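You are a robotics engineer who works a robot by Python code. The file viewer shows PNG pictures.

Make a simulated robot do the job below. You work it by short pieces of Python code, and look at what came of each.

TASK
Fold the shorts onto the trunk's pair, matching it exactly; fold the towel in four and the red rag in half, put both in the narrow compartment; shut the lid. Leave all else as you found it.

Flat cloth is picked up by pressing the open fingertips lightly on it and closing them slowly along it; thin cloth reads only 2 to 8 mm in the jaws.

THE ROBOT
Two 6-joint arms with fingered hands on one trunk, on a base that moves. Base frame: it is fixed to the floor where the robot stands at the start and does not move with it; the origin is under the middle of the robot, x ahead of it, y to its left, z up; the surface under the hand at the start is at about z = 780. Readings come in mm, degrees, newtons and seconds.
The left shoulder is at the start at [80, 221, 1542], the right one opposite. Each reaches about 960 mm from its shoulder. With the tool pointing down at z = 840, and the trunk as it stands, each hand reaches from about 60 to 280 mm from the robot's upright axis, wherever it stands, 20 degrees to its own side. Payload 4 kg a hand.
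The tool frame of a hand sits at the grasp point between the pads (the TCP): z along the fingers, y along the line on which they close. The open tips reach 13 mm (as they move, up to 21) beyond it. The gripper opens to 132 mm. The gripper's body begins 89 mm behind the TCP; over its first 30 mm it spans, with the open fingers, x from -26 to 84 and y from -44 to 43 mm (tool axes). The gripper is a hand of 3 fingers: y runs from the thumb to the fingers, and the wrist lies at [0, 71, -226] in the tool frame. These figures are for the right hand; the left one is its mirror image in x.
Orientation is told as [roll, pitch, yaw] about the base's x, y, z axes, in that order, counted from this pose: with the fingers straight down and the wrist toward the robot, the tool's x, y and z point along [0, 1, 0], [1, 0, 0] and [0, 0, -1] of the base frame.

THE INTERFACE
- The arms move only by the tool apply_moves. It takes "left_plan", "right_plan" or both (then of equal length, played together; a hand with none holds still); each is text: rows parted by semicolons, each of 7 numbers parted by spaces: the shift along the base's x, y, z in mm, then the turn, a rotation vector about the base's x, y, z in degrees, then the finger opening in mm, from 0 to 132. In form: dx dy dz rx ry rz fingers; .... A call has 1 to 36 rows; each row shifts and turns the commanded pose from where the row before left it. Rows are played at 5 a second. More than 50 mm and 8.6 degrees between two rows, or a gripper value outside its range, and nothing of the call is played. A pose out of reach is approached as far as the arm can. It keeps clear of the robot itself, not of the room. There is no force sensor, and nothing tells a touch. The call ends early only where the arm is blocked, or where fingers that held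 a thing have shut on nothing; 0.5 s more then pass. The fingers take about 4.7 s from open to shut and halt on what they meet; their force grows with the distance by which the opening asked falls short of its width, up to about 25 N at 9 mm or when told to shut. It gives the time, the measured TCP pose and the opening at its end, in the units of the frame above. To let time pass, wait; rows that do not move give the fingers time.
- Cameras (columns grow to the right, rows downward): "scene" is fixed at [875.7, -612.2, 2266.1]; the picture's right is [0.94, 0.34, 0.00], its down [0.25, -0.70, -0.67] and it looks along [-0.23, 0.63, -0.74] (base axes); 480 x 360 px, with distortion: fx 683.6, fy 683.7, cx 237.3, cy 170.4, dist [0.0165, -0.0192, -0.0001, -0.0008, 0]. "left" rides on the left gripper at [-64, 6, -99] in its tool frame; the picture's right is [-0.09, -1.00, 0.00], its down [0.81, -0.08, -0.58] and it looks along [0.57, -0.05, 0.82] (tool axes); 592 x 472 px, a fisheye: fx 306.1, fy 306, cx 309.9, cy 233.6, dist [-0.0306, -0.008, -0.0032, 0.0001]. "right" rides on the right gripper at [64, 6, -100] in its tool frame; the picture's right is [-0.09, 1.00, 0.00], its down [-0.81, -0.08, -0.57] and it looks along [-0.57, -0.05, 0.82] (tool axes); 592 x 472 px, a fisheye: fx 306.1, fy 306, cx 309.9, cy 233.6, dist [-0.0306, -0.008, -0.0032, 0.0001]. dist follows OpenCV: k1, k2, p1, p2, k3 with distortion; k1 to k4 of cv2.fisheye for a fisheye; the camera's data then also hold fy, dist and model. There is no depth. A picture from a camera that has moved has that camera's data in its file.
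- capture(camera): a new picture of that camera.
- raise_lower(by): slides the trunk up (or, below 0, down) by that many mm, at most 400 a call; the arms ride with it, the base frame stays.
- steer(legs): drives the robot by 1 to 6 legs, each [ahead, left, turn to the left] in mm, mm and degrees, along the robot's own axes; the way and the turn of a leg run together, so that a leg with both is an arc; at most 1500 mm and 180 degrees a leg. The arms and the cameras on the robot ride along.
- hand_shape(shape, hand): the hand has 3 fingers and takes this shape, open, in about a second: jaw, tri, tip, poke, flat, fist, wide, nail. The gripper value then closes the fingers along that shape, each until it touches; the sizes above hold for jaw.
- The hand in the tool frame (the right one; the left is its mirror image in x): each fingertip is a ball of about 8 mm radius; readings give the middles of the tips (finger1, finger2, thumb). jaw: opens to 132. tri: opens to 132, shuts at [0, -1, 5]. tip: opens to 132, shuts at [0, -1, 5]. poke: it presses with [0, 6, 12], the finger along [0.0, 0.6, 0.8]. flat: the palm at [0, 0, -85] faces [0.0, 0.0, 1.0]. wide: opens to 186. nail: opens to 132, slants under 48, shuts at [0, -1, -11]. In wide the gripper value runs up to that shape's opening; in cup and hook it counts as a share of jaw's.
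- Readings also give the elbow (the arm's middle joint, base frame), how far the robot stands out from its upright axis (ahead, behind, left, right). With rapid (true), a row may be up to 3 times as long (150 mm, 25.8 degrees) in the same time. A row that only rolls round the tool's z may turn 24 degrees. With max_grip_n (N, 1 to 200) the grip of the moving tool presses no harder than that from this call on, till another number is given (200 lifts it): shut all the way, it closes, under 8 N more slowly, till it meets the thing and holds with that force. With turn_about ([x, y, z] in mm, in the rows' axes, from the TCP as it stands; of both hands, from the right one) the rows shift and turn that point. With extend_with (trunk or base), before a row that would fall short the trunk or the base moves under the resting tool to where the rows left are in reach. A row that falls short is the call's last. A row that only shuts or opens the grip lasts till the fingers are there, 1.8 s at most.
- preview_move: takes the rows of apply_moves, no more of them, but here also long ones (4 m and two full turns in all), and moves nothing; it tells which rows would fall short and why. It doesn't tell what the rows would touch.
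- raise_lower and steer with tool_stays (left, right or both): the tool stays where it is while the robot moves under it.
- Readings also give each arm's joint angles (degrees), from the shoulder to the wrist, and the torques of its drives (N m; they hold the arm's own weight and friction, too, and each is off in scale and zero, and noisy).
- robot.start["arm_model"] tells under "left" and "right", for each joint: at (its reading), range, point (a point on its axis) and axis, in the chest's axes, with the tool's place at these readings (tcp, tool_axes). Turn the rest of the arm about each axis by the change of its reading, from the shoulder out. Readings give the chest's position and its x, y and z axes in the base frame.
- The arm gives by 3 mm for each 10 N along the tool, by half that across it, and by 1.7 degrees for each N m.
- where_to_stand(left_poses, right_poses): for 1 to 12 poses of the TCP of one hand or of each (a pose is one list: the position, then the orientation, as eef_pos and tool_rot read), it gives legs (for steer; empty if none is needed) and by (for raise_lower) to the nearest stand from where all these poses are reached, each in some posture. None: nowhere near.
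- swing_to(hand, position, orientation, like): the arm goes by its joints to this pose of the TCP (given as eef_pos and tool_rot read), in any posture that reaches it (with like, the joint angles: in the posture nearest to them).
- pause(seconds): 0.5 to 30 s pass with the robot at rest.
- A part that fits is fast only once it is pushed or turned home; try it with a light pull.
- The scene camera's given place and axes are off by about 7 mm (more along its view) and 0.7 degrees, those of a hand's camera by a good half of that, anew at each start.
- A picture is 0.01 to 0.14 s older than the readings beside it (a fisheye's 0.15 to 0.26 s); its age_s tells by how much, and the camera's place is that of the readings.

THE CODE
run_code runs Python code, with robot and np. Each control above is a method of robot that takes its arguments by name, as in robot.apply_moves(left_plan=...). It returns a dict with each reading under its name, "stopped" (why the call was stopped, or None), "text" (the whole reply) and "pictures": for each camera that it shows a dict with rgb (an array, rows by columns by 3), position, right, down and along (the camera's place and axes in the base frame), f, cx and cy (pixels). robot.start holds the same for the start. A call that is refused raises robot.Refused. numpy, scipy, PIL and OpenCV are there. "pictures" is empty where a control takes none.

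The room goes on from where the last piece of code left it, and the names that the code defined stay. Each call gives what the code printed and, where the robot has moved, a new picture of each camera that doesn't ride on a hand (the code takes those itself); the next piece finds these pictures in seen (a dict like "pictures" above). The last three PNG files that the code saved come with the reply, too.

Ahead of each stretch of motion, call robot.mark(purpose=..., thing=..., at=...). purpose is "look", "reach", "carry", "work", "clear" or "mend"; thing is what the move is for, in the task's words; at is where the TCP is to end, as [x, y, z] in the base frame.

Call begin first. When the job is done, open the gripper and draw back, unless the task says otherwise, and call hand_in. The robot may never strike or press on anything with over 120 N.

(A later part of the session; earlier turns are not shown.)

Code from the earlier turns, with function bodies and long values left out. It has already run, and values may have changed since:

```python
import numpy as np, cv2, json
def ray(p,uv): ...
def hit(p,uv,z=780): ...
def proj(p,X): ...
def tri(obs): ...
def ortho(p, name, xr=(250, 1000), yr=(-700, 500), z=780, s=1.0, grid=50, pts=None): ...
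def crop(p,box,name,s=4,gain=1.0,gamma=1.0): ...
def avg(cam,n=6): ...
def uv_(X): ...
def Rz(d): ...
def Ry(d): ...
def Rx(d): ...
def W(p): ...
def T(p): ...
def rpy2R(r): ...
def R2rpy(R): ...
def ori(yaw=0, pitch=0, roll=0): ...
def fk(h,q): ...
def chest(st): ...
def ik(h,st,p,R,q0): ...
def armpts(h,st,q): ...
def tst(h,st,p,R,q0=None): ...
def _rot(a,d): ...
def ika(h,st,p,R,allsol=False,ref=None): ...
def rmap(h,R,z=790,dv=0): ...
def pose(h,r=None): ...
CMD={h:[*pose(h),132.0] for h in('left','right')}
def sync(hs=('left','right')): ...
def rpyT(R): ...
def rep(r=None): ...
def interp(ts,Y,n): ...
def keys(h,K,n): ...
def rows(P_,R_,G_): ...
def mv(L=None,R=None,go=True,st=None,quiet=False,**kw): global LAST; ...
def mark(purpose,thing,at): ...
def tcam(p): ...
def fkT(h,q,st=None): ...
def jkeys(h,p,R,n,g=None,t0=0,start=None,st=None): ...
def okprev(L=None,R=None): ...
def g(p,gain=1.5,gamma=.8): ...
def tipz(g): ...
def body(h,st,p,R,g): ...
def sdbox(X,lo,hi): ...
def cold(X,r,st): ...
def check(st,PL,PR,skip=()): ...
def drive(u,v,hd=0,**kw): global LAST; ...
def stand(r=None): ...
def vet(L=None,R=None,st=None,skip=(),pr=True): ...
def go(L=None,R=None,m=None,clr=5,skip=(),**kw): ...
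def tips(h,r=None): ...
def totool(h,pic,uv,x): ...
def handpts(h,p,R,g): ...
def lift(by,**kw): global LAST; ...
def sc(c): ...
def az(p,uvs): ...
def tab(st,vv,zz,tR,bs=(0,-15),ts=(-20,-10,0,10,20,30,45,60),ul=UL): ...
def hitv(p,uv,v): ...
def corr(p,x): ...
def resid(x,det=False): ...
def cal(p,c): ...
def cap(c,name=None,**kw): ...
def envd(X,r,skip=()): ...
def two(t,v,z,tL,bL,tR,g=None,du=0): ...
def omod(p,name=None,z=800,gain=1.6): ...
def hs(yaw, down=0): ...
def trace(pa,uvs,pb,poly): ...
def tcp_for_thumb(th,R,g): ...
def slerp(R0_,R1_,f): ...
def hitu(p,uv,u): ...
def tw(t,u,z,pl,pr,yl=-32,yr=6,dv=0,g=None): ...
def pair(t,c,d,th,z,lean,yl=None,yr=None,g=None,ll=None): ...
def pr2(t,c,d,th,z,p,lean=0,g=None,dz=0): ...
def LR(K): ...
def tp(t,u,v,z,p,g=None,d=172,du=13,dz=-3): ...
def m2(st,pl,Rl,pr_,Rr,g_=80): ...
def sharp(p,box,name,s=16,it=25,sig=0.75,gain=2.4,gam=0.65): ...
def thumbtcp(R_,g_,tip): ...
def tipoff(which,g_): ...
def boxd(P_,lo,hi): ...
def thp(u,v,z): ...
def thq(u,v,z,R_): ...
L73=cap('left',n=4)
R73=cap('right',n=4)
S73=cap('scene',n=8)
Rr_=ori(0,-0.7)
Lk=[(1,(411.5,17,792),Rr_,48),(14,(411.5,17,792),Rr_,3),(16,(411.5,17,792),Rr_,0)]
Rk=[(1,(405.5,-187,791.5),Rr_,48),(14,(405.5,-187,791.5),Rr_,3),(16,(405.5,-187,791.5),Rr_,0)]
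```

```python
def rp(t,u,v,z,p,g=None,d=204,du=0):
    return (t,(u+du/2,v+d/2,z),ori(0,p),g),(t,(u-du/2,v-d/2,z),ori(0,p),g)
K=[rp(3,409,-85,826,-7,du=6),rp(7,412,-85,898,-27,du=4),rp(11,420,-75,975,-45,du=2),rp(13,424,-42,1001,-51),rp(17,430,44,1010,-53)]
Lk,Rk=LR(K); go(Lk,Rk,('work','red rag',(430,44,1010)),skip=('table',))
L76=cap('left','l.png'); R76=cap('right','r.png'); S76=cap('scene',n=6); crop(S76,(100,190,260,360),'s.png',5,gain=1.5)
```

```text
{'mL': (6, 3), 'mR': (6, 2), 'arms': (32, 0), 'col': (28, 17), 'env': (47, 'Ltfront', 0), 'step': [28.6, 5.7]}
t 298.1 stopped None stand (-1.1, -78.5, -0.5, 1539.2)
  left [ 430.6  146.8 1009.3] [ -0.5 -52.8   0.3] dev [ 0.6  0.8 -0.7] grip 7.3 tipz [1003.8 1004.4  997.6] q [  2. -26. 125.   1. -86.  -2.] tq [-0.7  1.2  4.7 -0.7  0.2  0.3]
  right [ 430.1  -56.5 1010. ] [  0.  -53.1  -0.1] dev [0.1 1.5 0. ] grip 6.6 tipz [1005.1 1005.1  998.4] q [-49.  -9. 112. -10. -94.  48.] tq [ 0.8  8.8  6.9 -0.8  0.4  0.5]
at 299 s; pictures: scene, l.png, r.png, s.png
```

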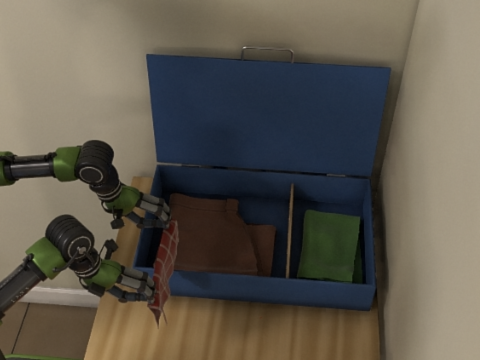

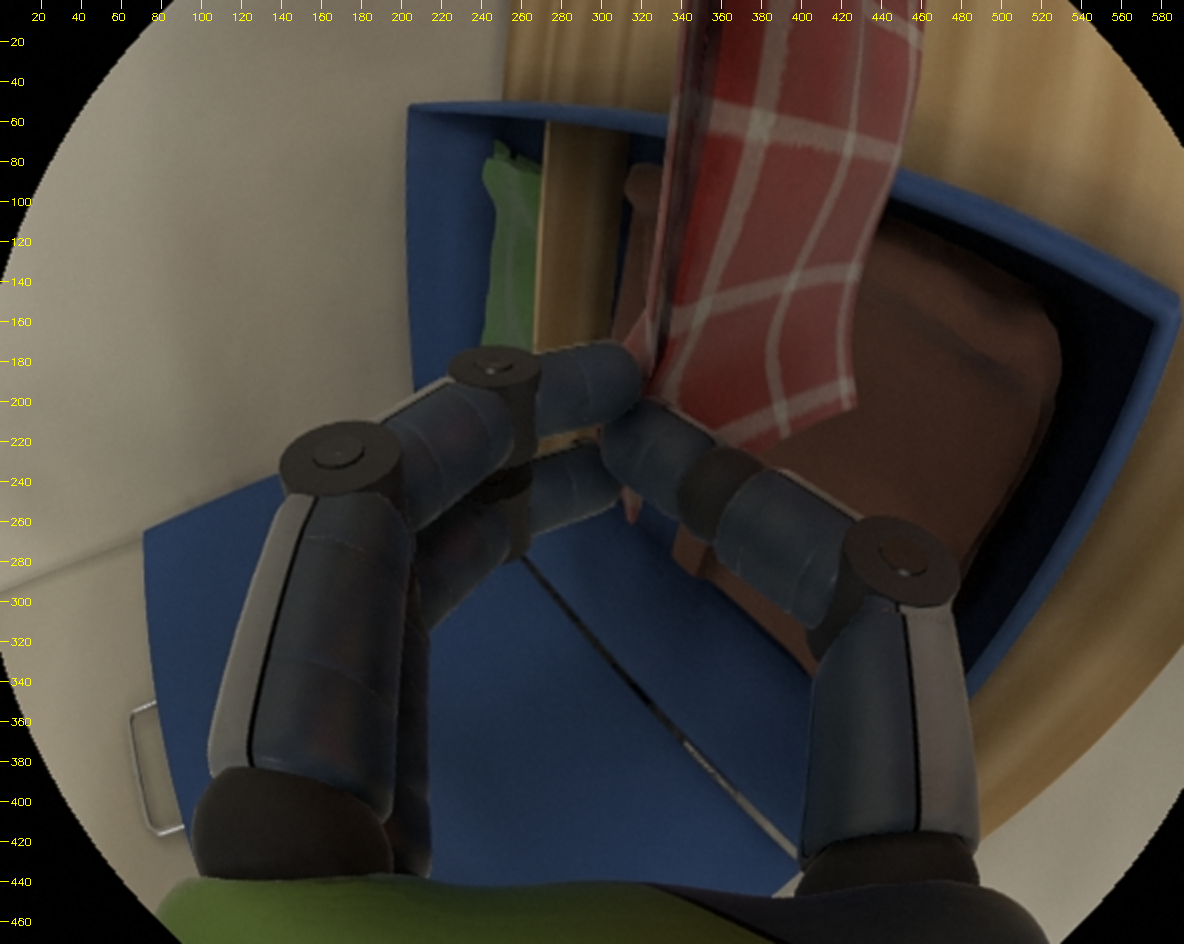

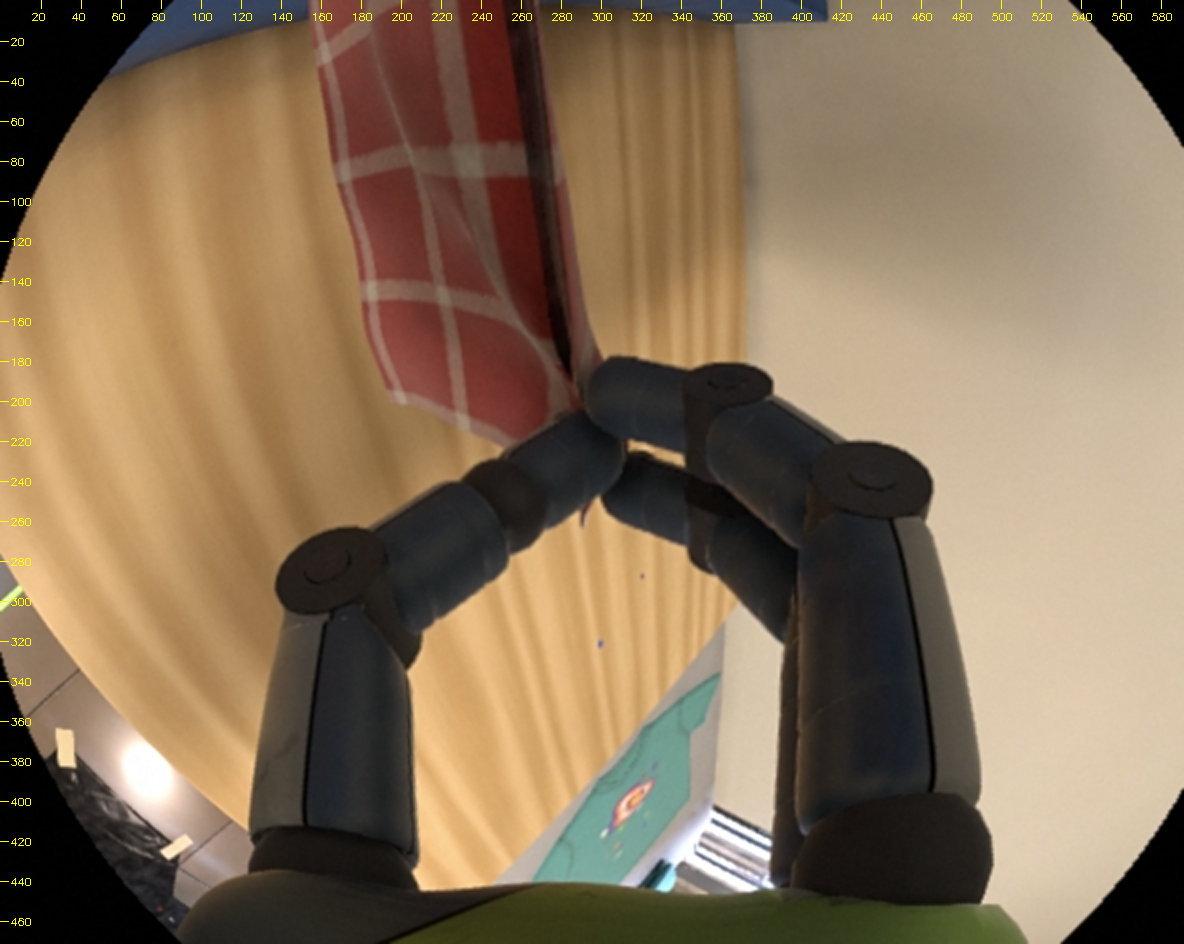

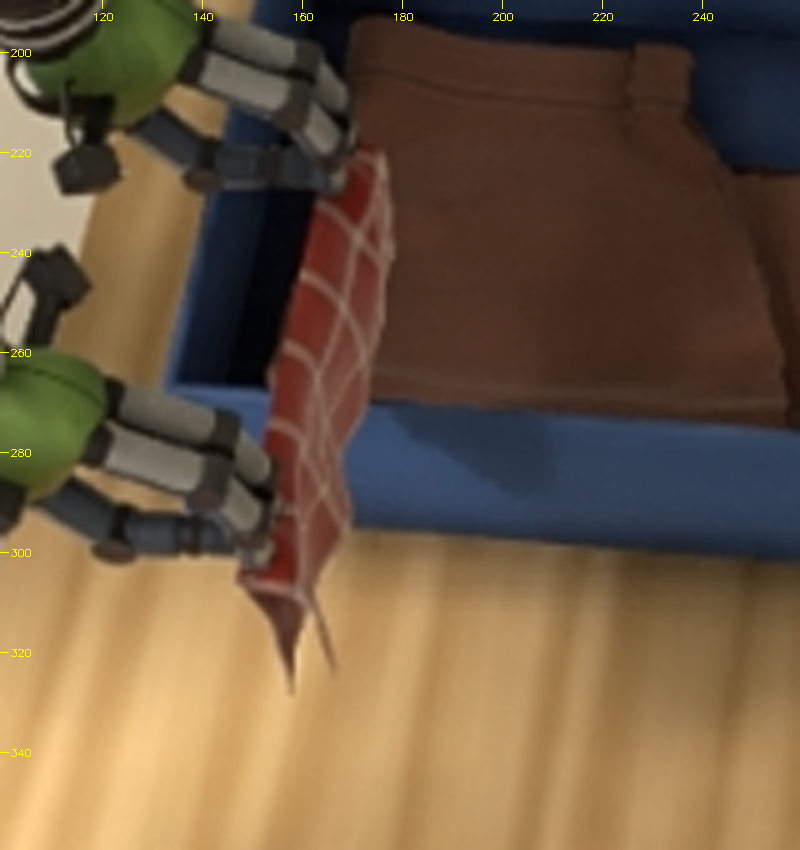

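```python
print(tri([(R76,(193,198)),(S76,(157.5,328))]), hitv(S76,[(166,324)],-80).round(0))
print(hit(L76,[(427,202)],905).round(0))
for f in np.linspace(0,1,5):
    st=(-1.1+f*278,-78.5+f*215,0,1539.2)
    print(check(st,(np.array([st[0]+431.5,st[1]+225,1010.]),ori(0,-53),7),(np.array([st[0]+431.5,st[1]+21,1010.]),ori(0,-53),7)))
mark('carry','red rag',(708,260,1010))
drive(277,137,0); sync()
L77=cap('left','l.png'); R77=cap('right','r.png')
```

```text
(array([441.2, -73. , 906.9]), [1.1, 1.1]) [[465. -80. 941.]]
[[436. 169. 905.]]
{'mL': 22, 'mR': 21, 'arms': 32, 'col': 30, 'env': ('Ltnear', 105)}
{'mL': 22, 'mR': 21, 'arms': 32, 'col': 30, 'env': ('Ltnear', 133)}
{'mL': 22, 'mR': 21, 'arms': 32, 'col': 30, 'env': ('Rtfront', 108)}
{'mL': 22, 'mR': 21, 'arms': 32, 'col': 30, 'env': ('Rtfront', 100)}
{'mL': 22, 'mR': 21, 'arms': 32, 'col': 30, 'env': ('Llid', 55)}
t 301.7 stopped None stand (279.1, 138.3, 0.3, 1539.2)
  left [ 707.5  367.9 1008.7] [ -0.5 -52.8   0.8] dev [ 0.5 -0.9 -1.3] grip 7.3 tipz [1003.2 1003.8  997. ] q [  2. -26. 125.   1. -86.  -2.] tq [-0.4  1.7  3.6 -0.6  0.3  0.2]
  right [ 709.5  164.9 1009.1] [  0.  -53.    0.4] dev [-0.3  0.1 -0.9] grip 6.6 tipz [1004.2 1004.2  997.5] q [-49.  -9. 112. -10. -94.  48.] tq [ 1.1  8.5  7.  -0.7  0.3  0.5]
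at 302 s; pictures: scene, l.png, r.png
```

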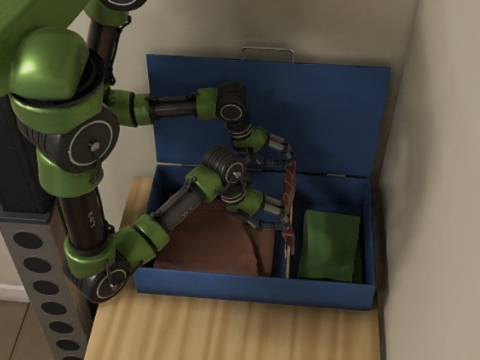

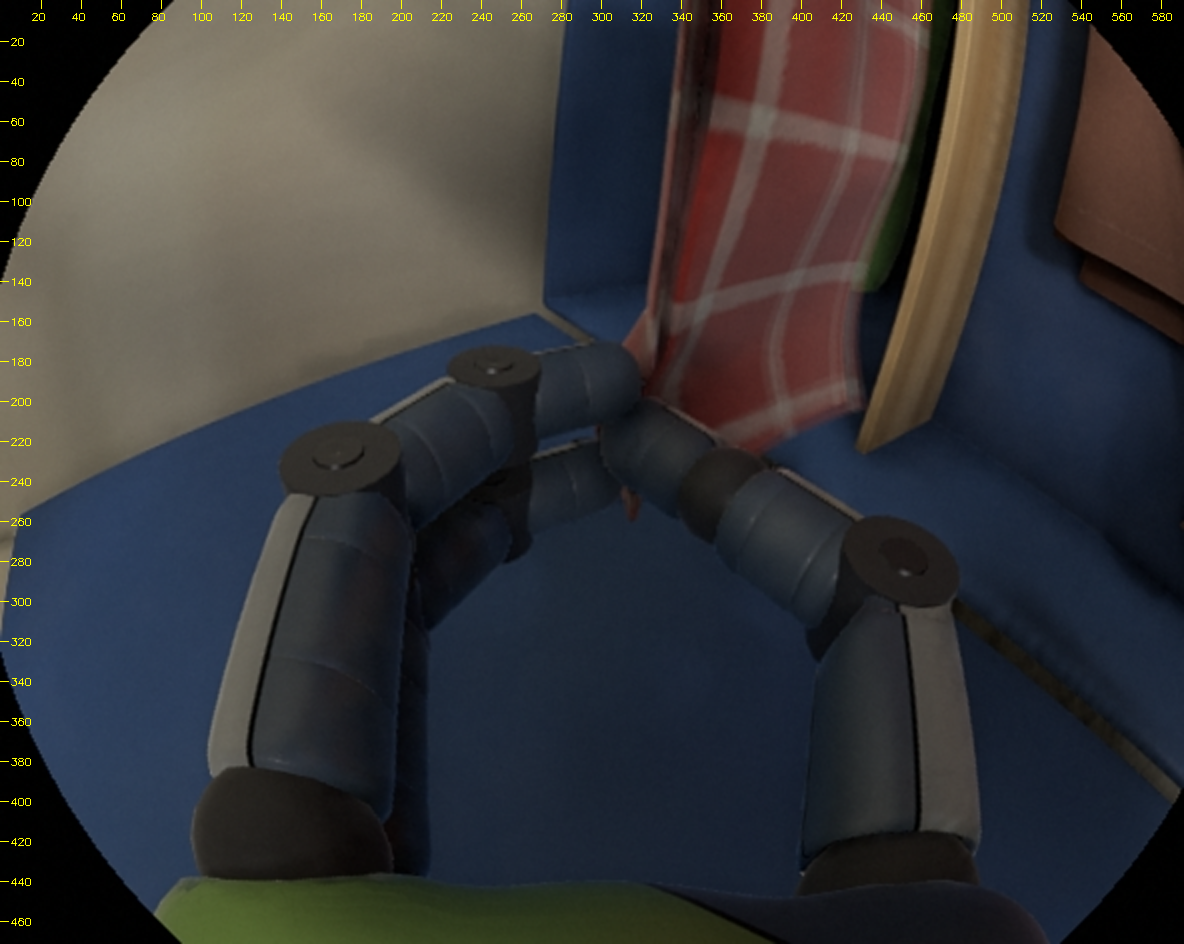

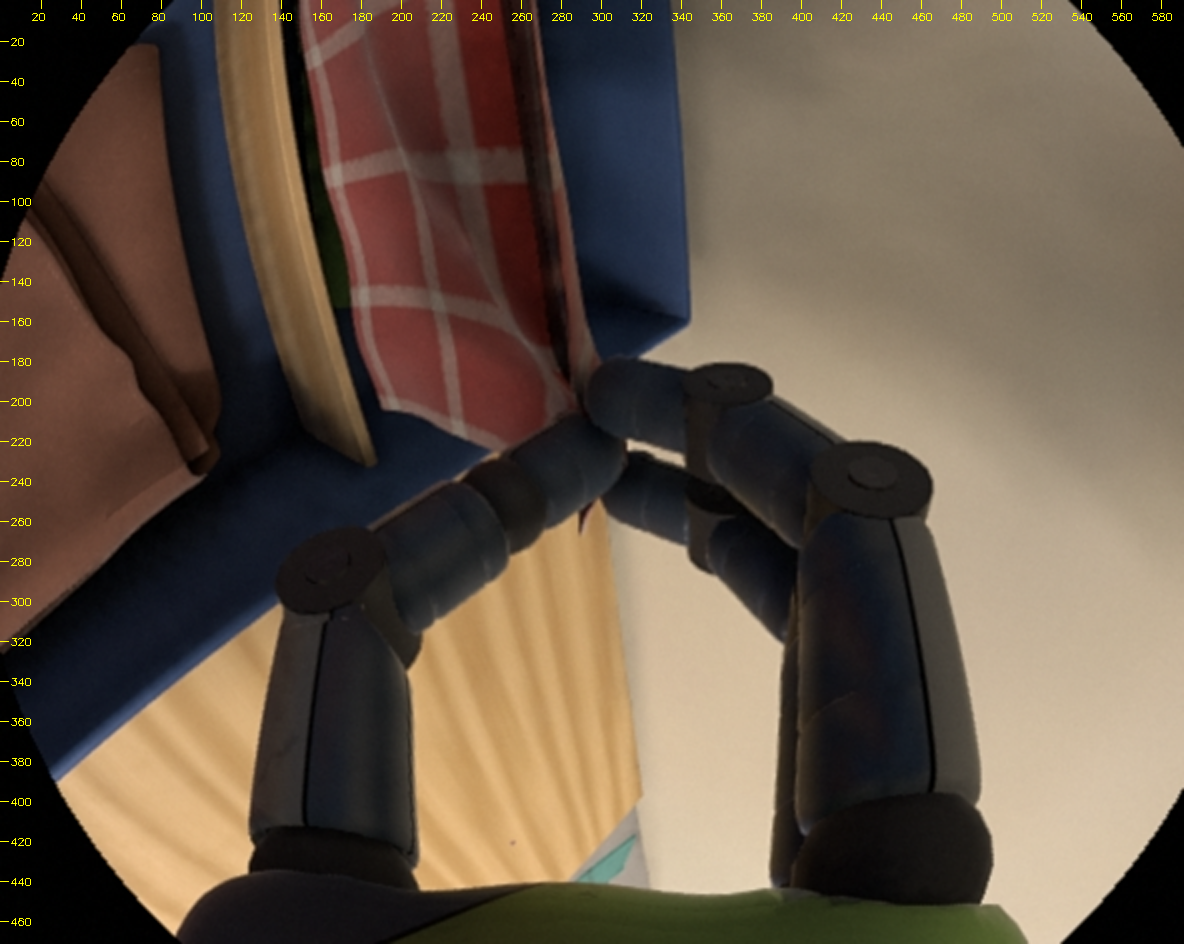

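```python
K=[rp(5,845,263,988,-50),rp(8,892,262,947,-43),rp(11,891,262,908,-38),rp(13,869,262,897,-36),rp(17,828,262,866,-29),rp(20,806,262,839,-22)]
Lk,Rk=LR(K); go(Lk,Rk,('carry','red rag',(806,262,839)))
L78=cap('left','l.png'); R78=cap('right','r.png'); S78=cap('scene',n=6); crop(S78,(280,190,380,290),'s.png',9,gain=1.8)
```

```text
{'mL': (18, 19), 'mR': (21, 0), 'arms': (31, 0), 'col': (28, 0), 'env': (15, 'Ldiv', 20), 'step': [36.3, 2.9]}
t 306.6 stopped None stand (279.1, 138.3, 0.3, 1539.2)
  left [805.4 362.8 839.7] [  0.1 -22.   -0.1] dev [-0.6 -1.2  0.7] grip 7.3 tipz [831.4 831.3 830.6] q [  0.   9.  71.  -0. -98.  -0.] tq [-1.5 13.7  3.4 -0.9 -0.3  0.3]
  right [805.4 159.1 839.2] [  0.3 -22.1  -0.3] dev [-0.6 -0.9  0.2] grip 6.3 tipz [831.1 830.7 829.5] q [-29.  20.  54.   9. -90.  29.] tq [ 2.1 17.6  5.8 -0.5  0.   0.5]
at 307 s; pictures: scene, l.png, r.png, s.png
```

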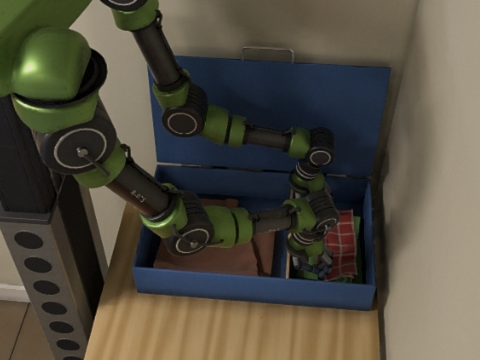

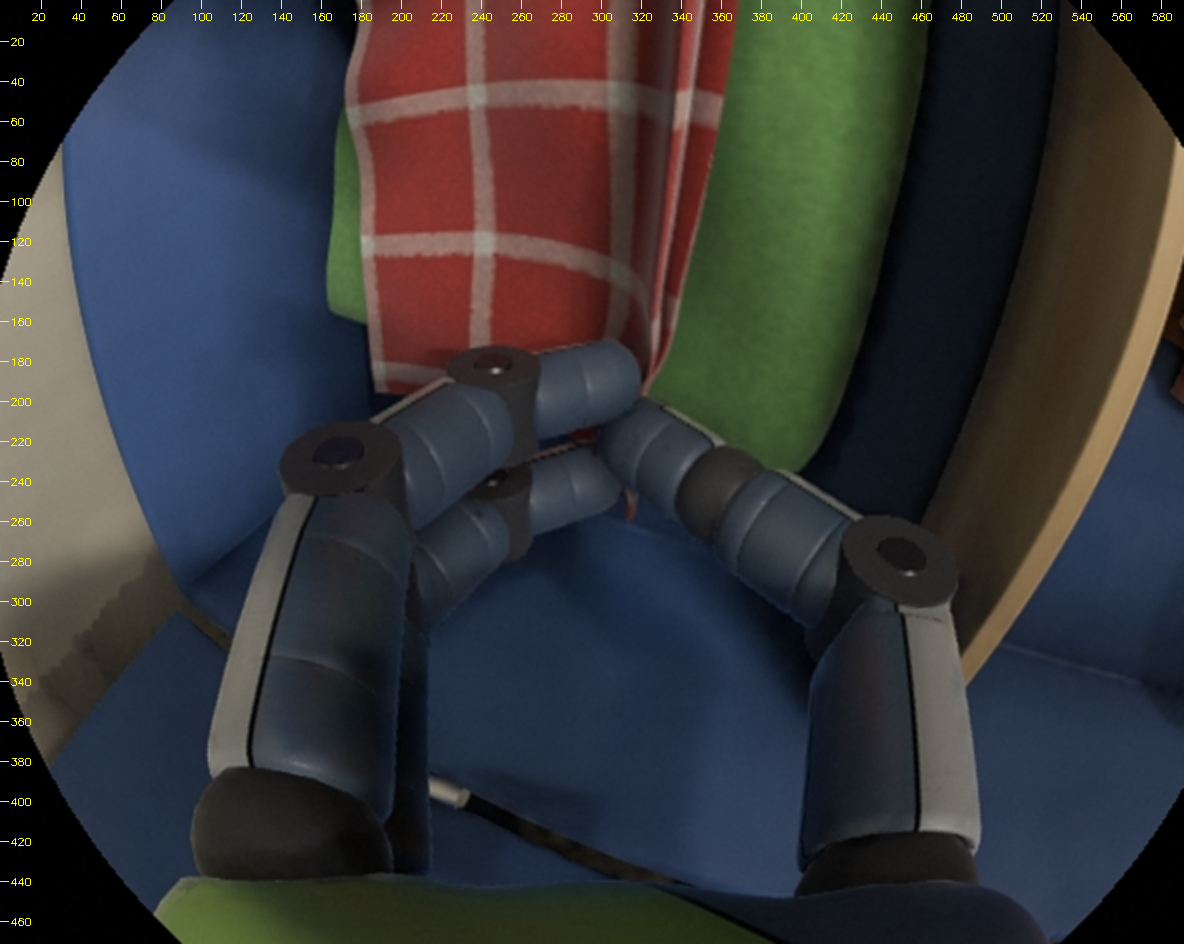

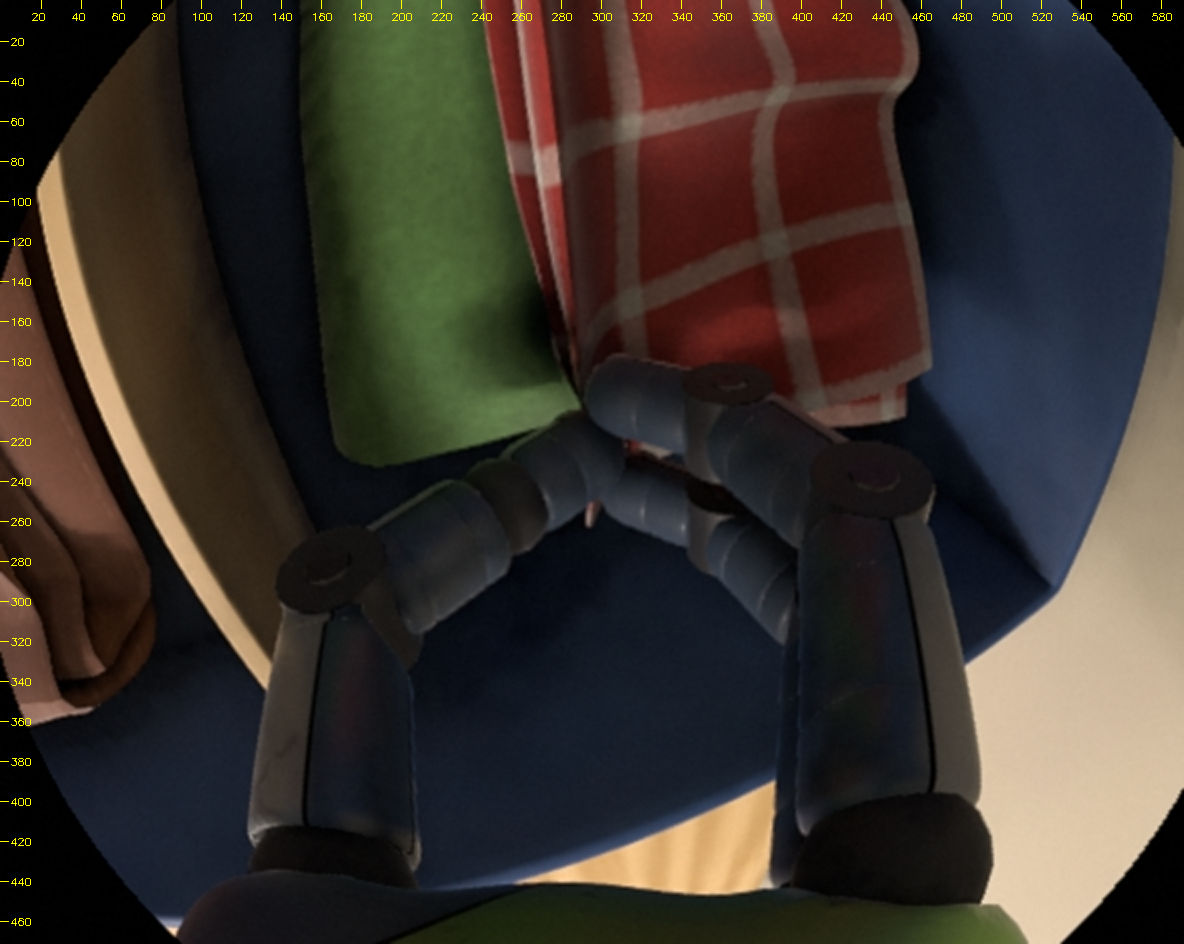

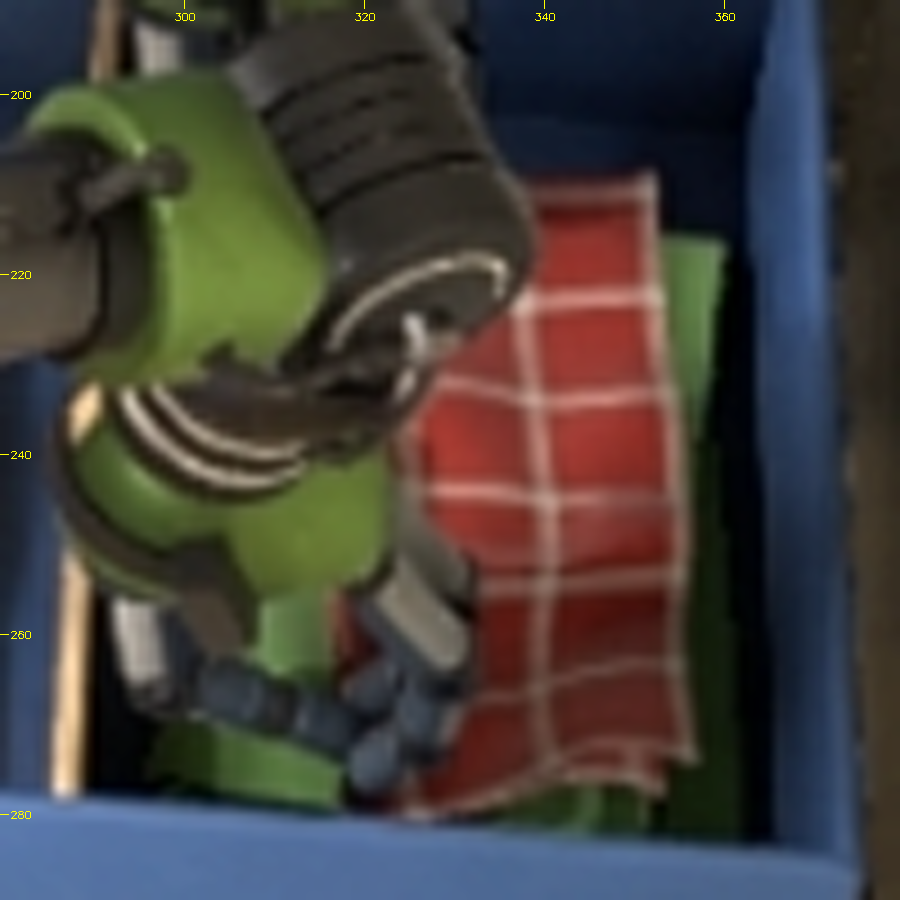

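```python
import inspect
print(stand(), pose('left'), pose('right'))
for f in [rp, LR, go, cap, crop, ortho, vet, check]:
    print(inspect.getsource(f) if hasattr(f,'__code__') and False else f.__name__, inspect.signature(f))
S106=cap('scene','S106'); L106=cap('left','L106'); R106=cap('right','R106')
```

```text
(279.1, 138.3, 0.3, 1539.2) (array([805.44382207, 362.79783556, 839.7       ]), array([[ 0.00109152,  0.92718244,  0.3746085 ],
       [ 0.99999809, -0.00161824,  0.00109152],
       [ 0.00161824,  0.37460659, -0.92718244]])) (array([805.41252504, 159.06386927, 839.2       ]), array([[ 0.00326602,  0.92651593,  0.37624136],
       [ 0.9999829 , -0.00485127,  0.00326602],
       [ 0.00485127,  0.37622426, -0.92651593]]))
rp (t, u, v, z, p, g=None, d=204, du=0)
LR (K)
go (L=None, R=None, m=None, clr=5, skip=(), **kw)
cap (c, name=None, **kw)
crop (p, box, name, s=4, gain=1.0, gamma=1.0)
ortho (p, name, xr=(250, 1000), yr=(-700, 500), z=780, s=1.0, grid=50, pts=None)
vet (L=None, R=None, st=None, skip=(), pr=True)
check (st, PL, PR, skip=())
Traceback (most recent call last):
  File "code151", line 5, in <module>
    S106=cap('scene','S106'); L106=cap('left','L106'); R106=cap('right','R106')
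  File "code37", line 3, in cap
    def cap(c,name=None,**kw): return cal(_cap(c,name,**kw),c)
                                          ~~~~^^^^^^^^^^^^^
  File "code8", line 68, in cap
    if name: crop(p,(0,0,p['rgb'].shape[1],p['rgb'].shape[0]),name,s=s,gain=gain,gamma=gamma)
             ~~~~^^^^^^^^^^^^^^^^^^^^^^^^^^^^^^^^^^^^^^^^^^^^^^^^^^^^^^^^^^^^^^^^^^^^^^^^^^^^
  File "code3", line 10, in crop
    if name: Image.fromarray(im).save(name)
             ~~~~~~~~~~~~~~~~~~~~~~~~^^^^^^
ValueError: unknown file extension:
at 307 s; pictures: none, as the robot has not moved
```

```python
S106=cap('scene'); L106=cap('left','L106.png'); R106=cap('right','R106.png')
crop(S106,(200,20,400,220),'S106c.png',s=5)
print(S106.keys())
```

```text
dict_keys(['position', 'right', 'down', 'along', 'f', 'cx', 'cy', 'fy', 'dist', 'model', 'age_s', 'rgb'])
at 307 s; pictures: L106.png, R106.png, S106c.png
```

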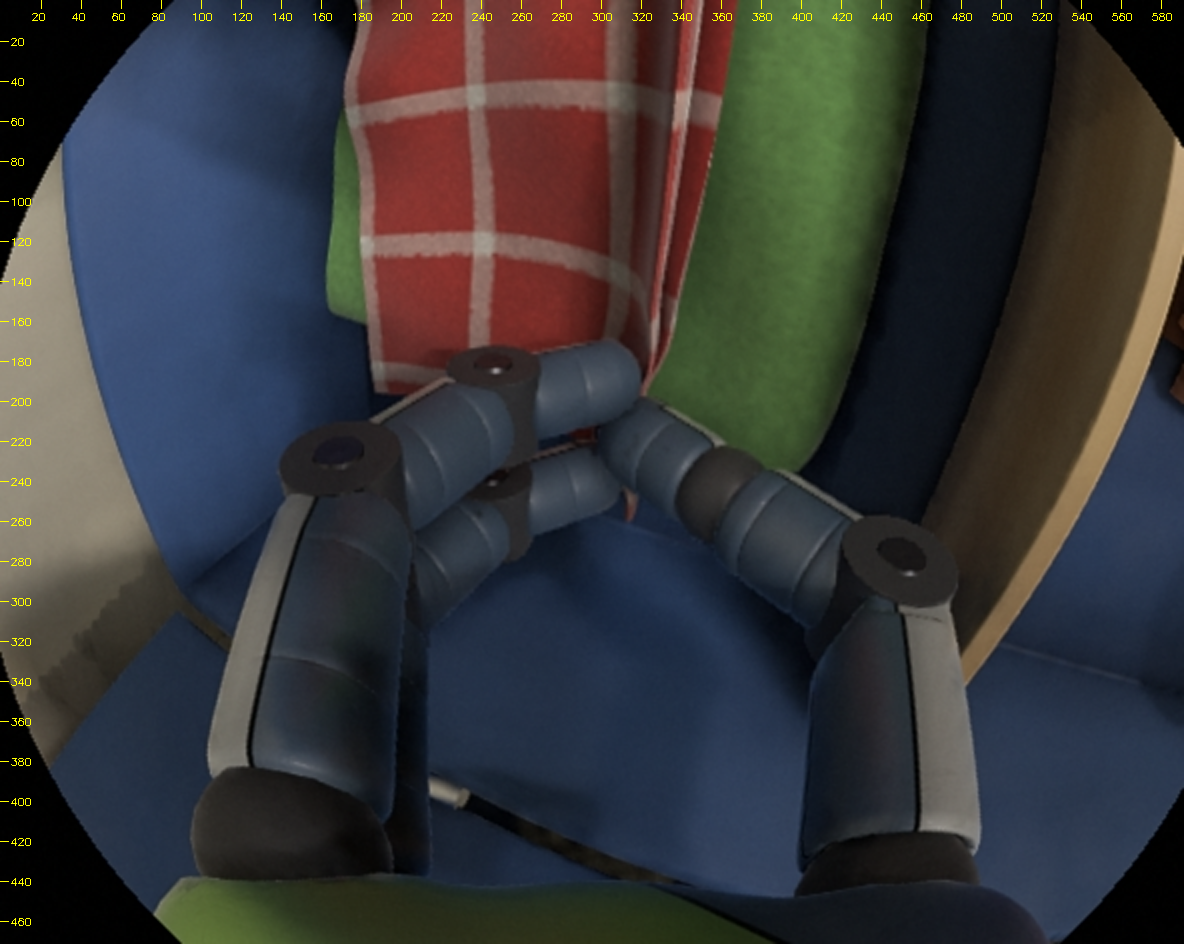

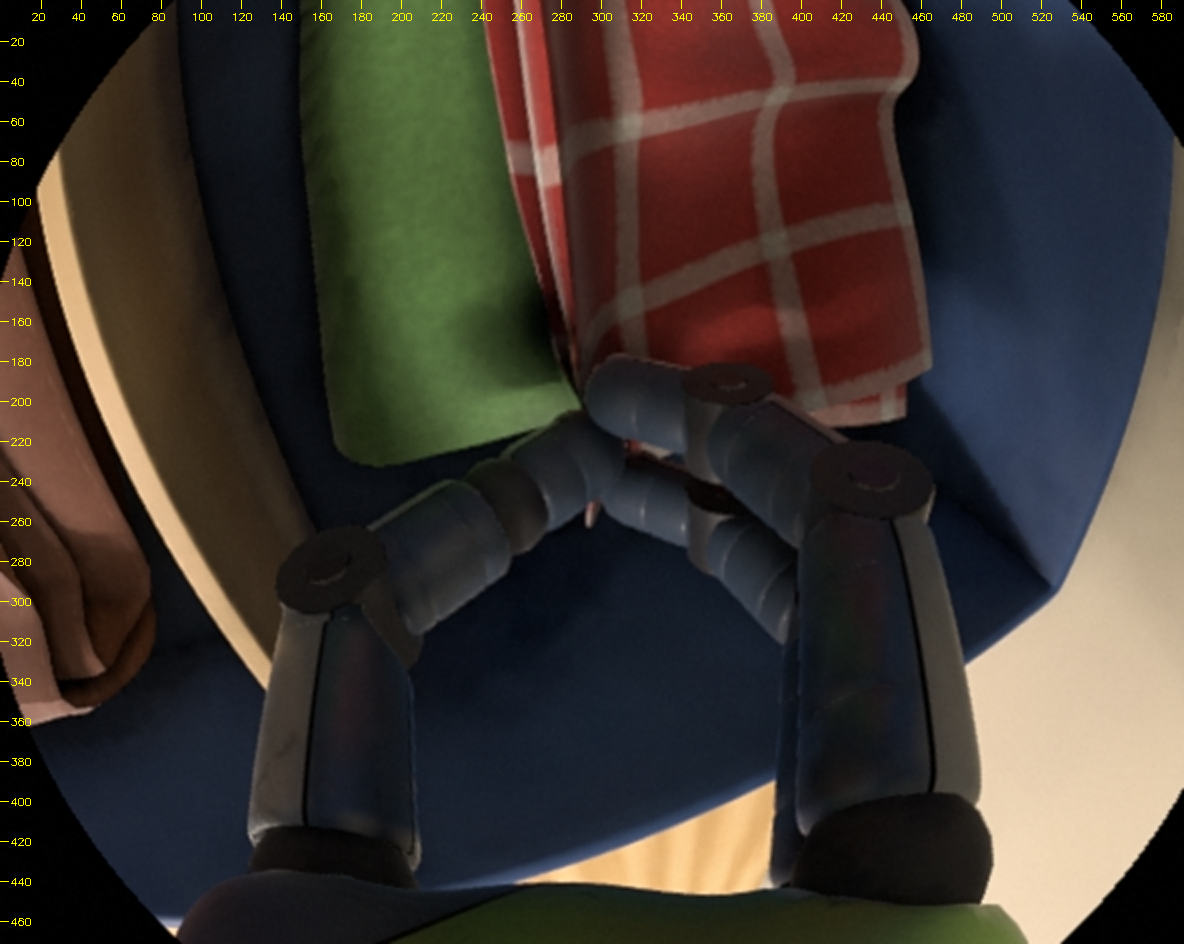

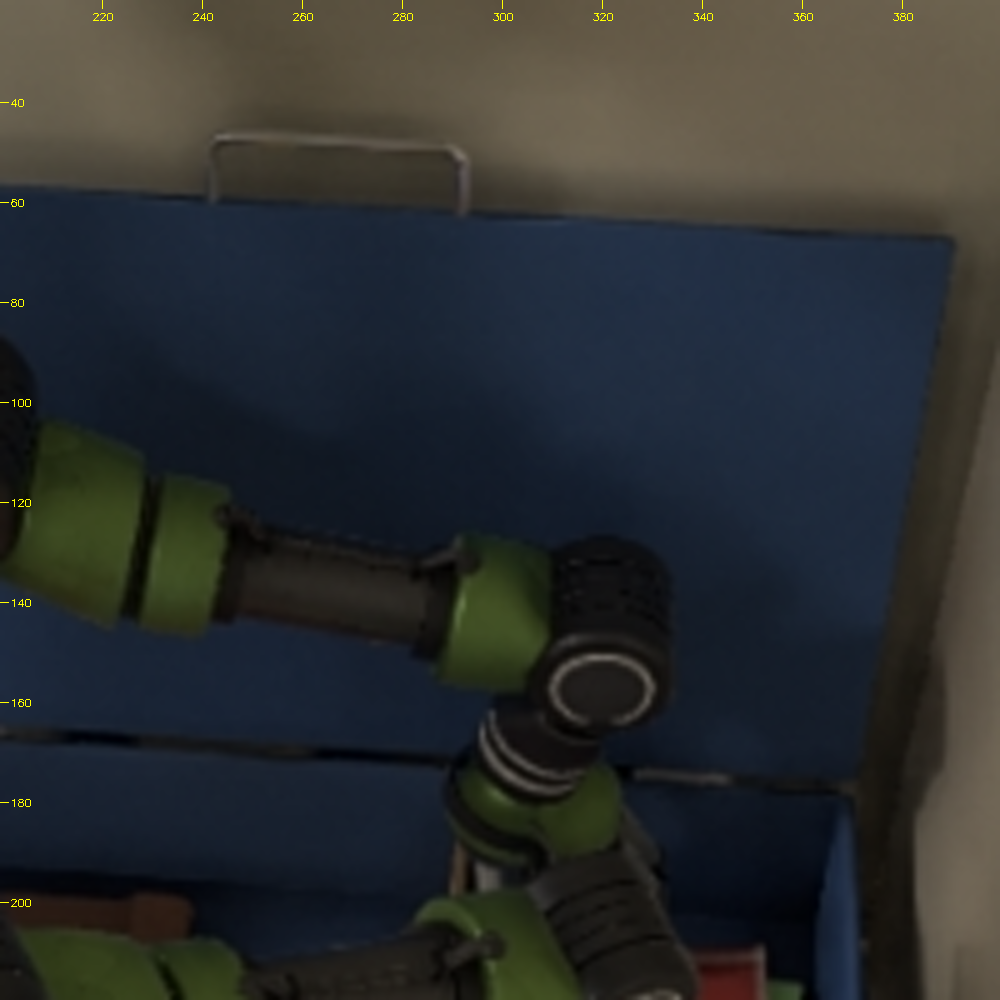

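```python
print(CMD)
print(rp(1,801,262,834,-20))
K=[rp(2,801,261,835,-20),rp(3,801,261,835,-20,16),rp(4,803,261,842,-21,24),rp(6,803,261,868,-24,26),rp(9,790,261,915,-33,26),rp(12,770,261,965,-43,26)]
for i in range(1,len(K)+1):
    Lk,Rk=LR(K[:i]); r=vet(Lk,Rk)
```

```text
{'left': [array([806., 364., 839.]), array([[ 1.46793814e-16,  9.27183855e-01,  3.74606593e-01],
       [ 1.00000000e+00, -1.82458968e-16, -1.03426741e-16],
       [ 1.43229105e-18,  3.74606593e-01, -9.27183855e-01]]), np.float64(0.0)], 'right': [array([806., 160., 839.]), array([[ 1.38964561e-16,  9.27183855e-01,  3.74606593e-01],
       [ 1.00000000e+00, -1.02802983e-16,  3.15692113e-17],
       [ 6.03905959e-17,  3.74606593e-01, -9.27183855e-01]]), np.float64(0.0)]}
((1, (801.0, 364.0, 834), array([[ 0.        ,  0.93969262,  0.34202014],
       [ 1.        ,  0.        ,  0.        ],
       [ 0.        ,  0.34202014, -0.93969262]]), None), (1, (801.0, 160.0, 834), array([[ 0.        ,  0.93969262,  0.34202014],
       [ 1.        ,  0.        ,  0.        ],
       [ 0.        ,  0.34202014, -0.93969262]]), None))
{'mL': (17, 1), 'mR': (24, 2), 'arms': (32, 0), 'col': (138, 0), 'env': (10, 'Ldiv', 2), 'step': [3.2, 1.0]}
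{'mL': (17, 1), 'mR': (24, 2), 'arms': (32, 0), 'col': (138, 0), 'env': (4, 'Ldiv', 3), 'step': [3.2, 1.0]}
{'mL': (16, 4), 'mR': (23, 4), 'arms': (32, 0), 'col': (138, 0), 'env': (4, 'Ldiv', 3), 'step': [7.3, 1.0]}
{'mL': (14, 6), 'mR': (20, 6), 'arms': (32, 0), 'col': (133, 6), 'env': (4, 'Ldiv', 3), 'step': [15.2, 1.8]}
{'mL': (14, 6), 'mR': (18, 8), 'arms': (32, 0), 'col': (119, 9), 'env': (4, 'Ldiv', 3), 'step': [20.5, 3.9]}
{'mL': (14, 6), 'mR': (18, 8), 'arms': (32, 0), 'col': (77, 12), 'env': (4, 'Ldiv', 3), 'step': [22.2, 4.1]}
at 307 s; pictures: none, as the robot has not moved
```

```python
K=[rp(2,800,261,835,-20),rp(3,803,261,835,-20,18),rp(4,804,261,841,-21,24),rp(6,801,261,864,-24,24),rp(9,790,261,908,-31,24)]
Lk,Rk=LR(K)
go(Lk,Rk,('clear','red rag',(790,363,908)))
L107=cap('left','L107.png'); R107=cap('right','R107.png'); S107=cap('scene')
print(pose('left')[0],pose('right')[0],stand())
```

```text
{'mL': (14, 7), 'mR': (18, 8), 'arms': (32, 0), 'col': (121, 9), 'env': (5, 'Ldiv', 3), 'step': [19.0, 3.0]}
t 309.9 stopped None stand (279.1, 138.3, 0.3, 1539.2)
  left [789.6 361.9 908.1] [  0.1 -31.   -0.1] dev [-0.4 -1.1  0.1] grip 23.8 tipz [906.5 906.1 886.3] q [   0.   -1.   93.   -0. -101.   -0.] tq [-2.8  9.1  5.1 -0.1 -0.2  0.1]
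  right [788.6 157.5 908.4] [  0.  -31.1  -0.1] dev [-1.4 -1.5  0.4] grip 23.8 tipz [905.1 906.8 886.1] q [-33.  10.  81.   5. -98.  33.] tq [ 0.2 14.6  7.4 -0.   0.3  0.3]
[789.56424687 361.87637401 908.1       ] [788.62386462 157.45424781 908.4       ] (279.1, 138.3, 0.3, 1539.2)
at 310 s; pictures: scene, L107.png, R107.png
```

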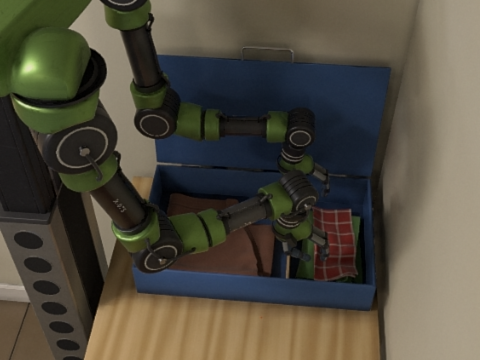

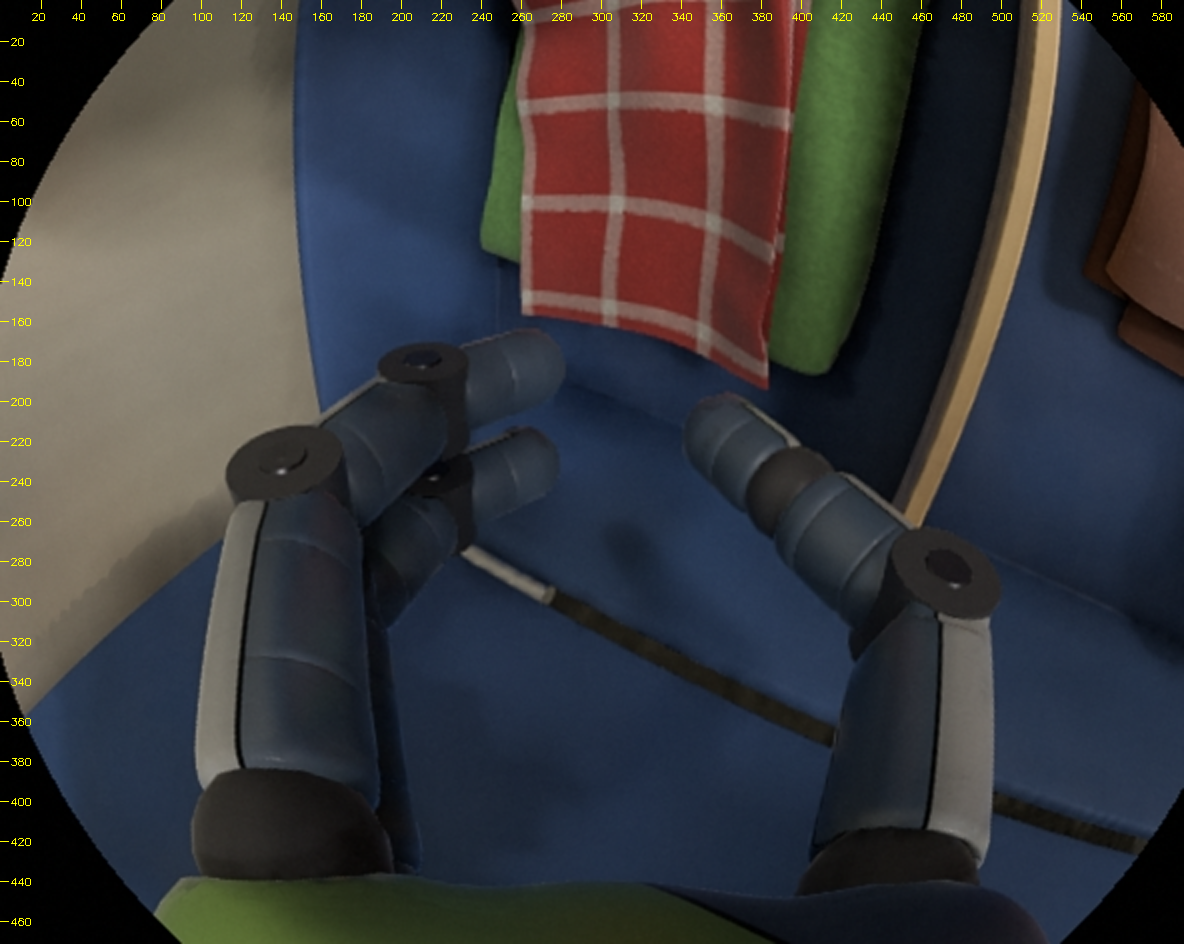

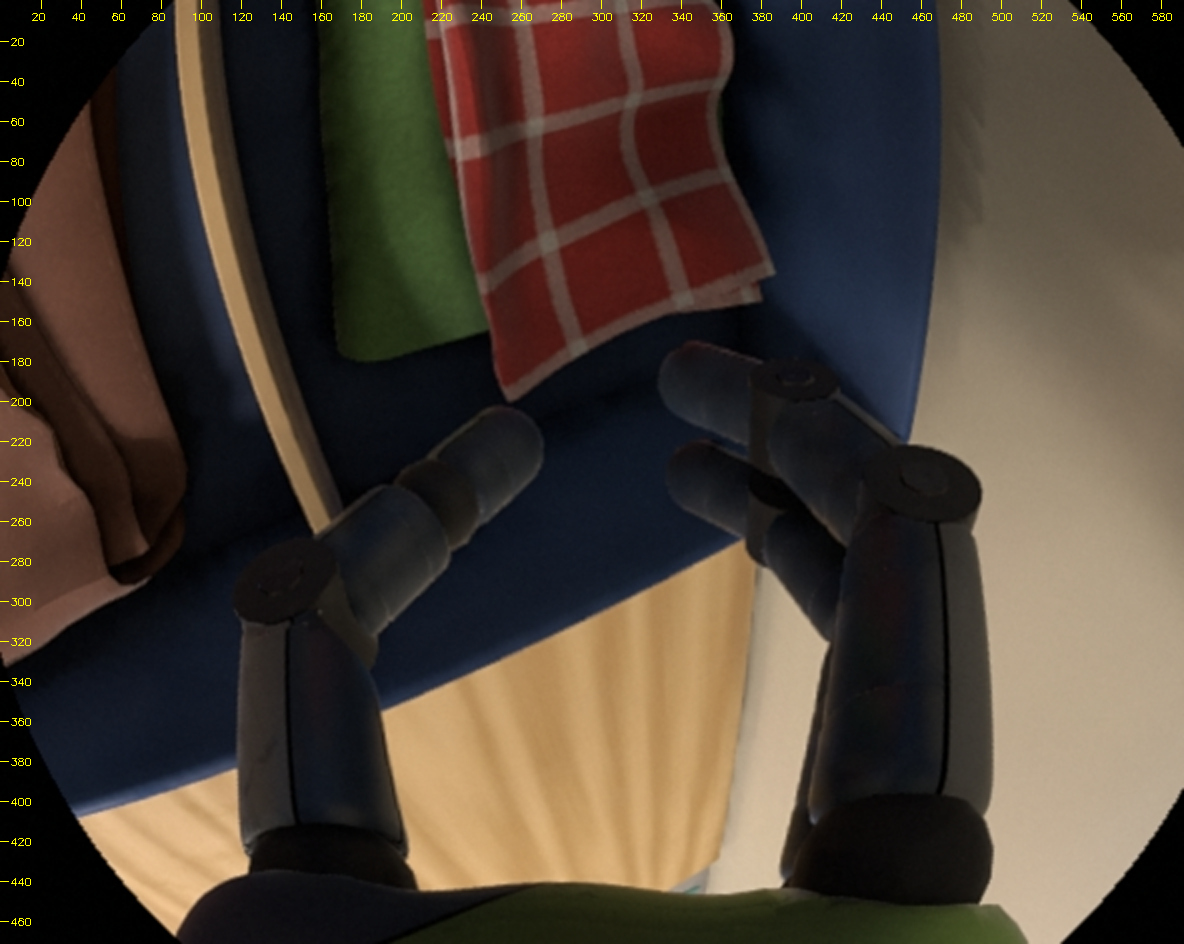

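```python
crop(S107,(285,190,385,300),'a.png',s=9,gain=1.3)
crop(L107,(230,0,450,210),'b.png',s=5,gain=1.1)
crop(R107,(160,0,400,210),'c.png',s=5,gain=1.6)
```

```text
at 310 s; pictures: a.png, b.png, c.png
```

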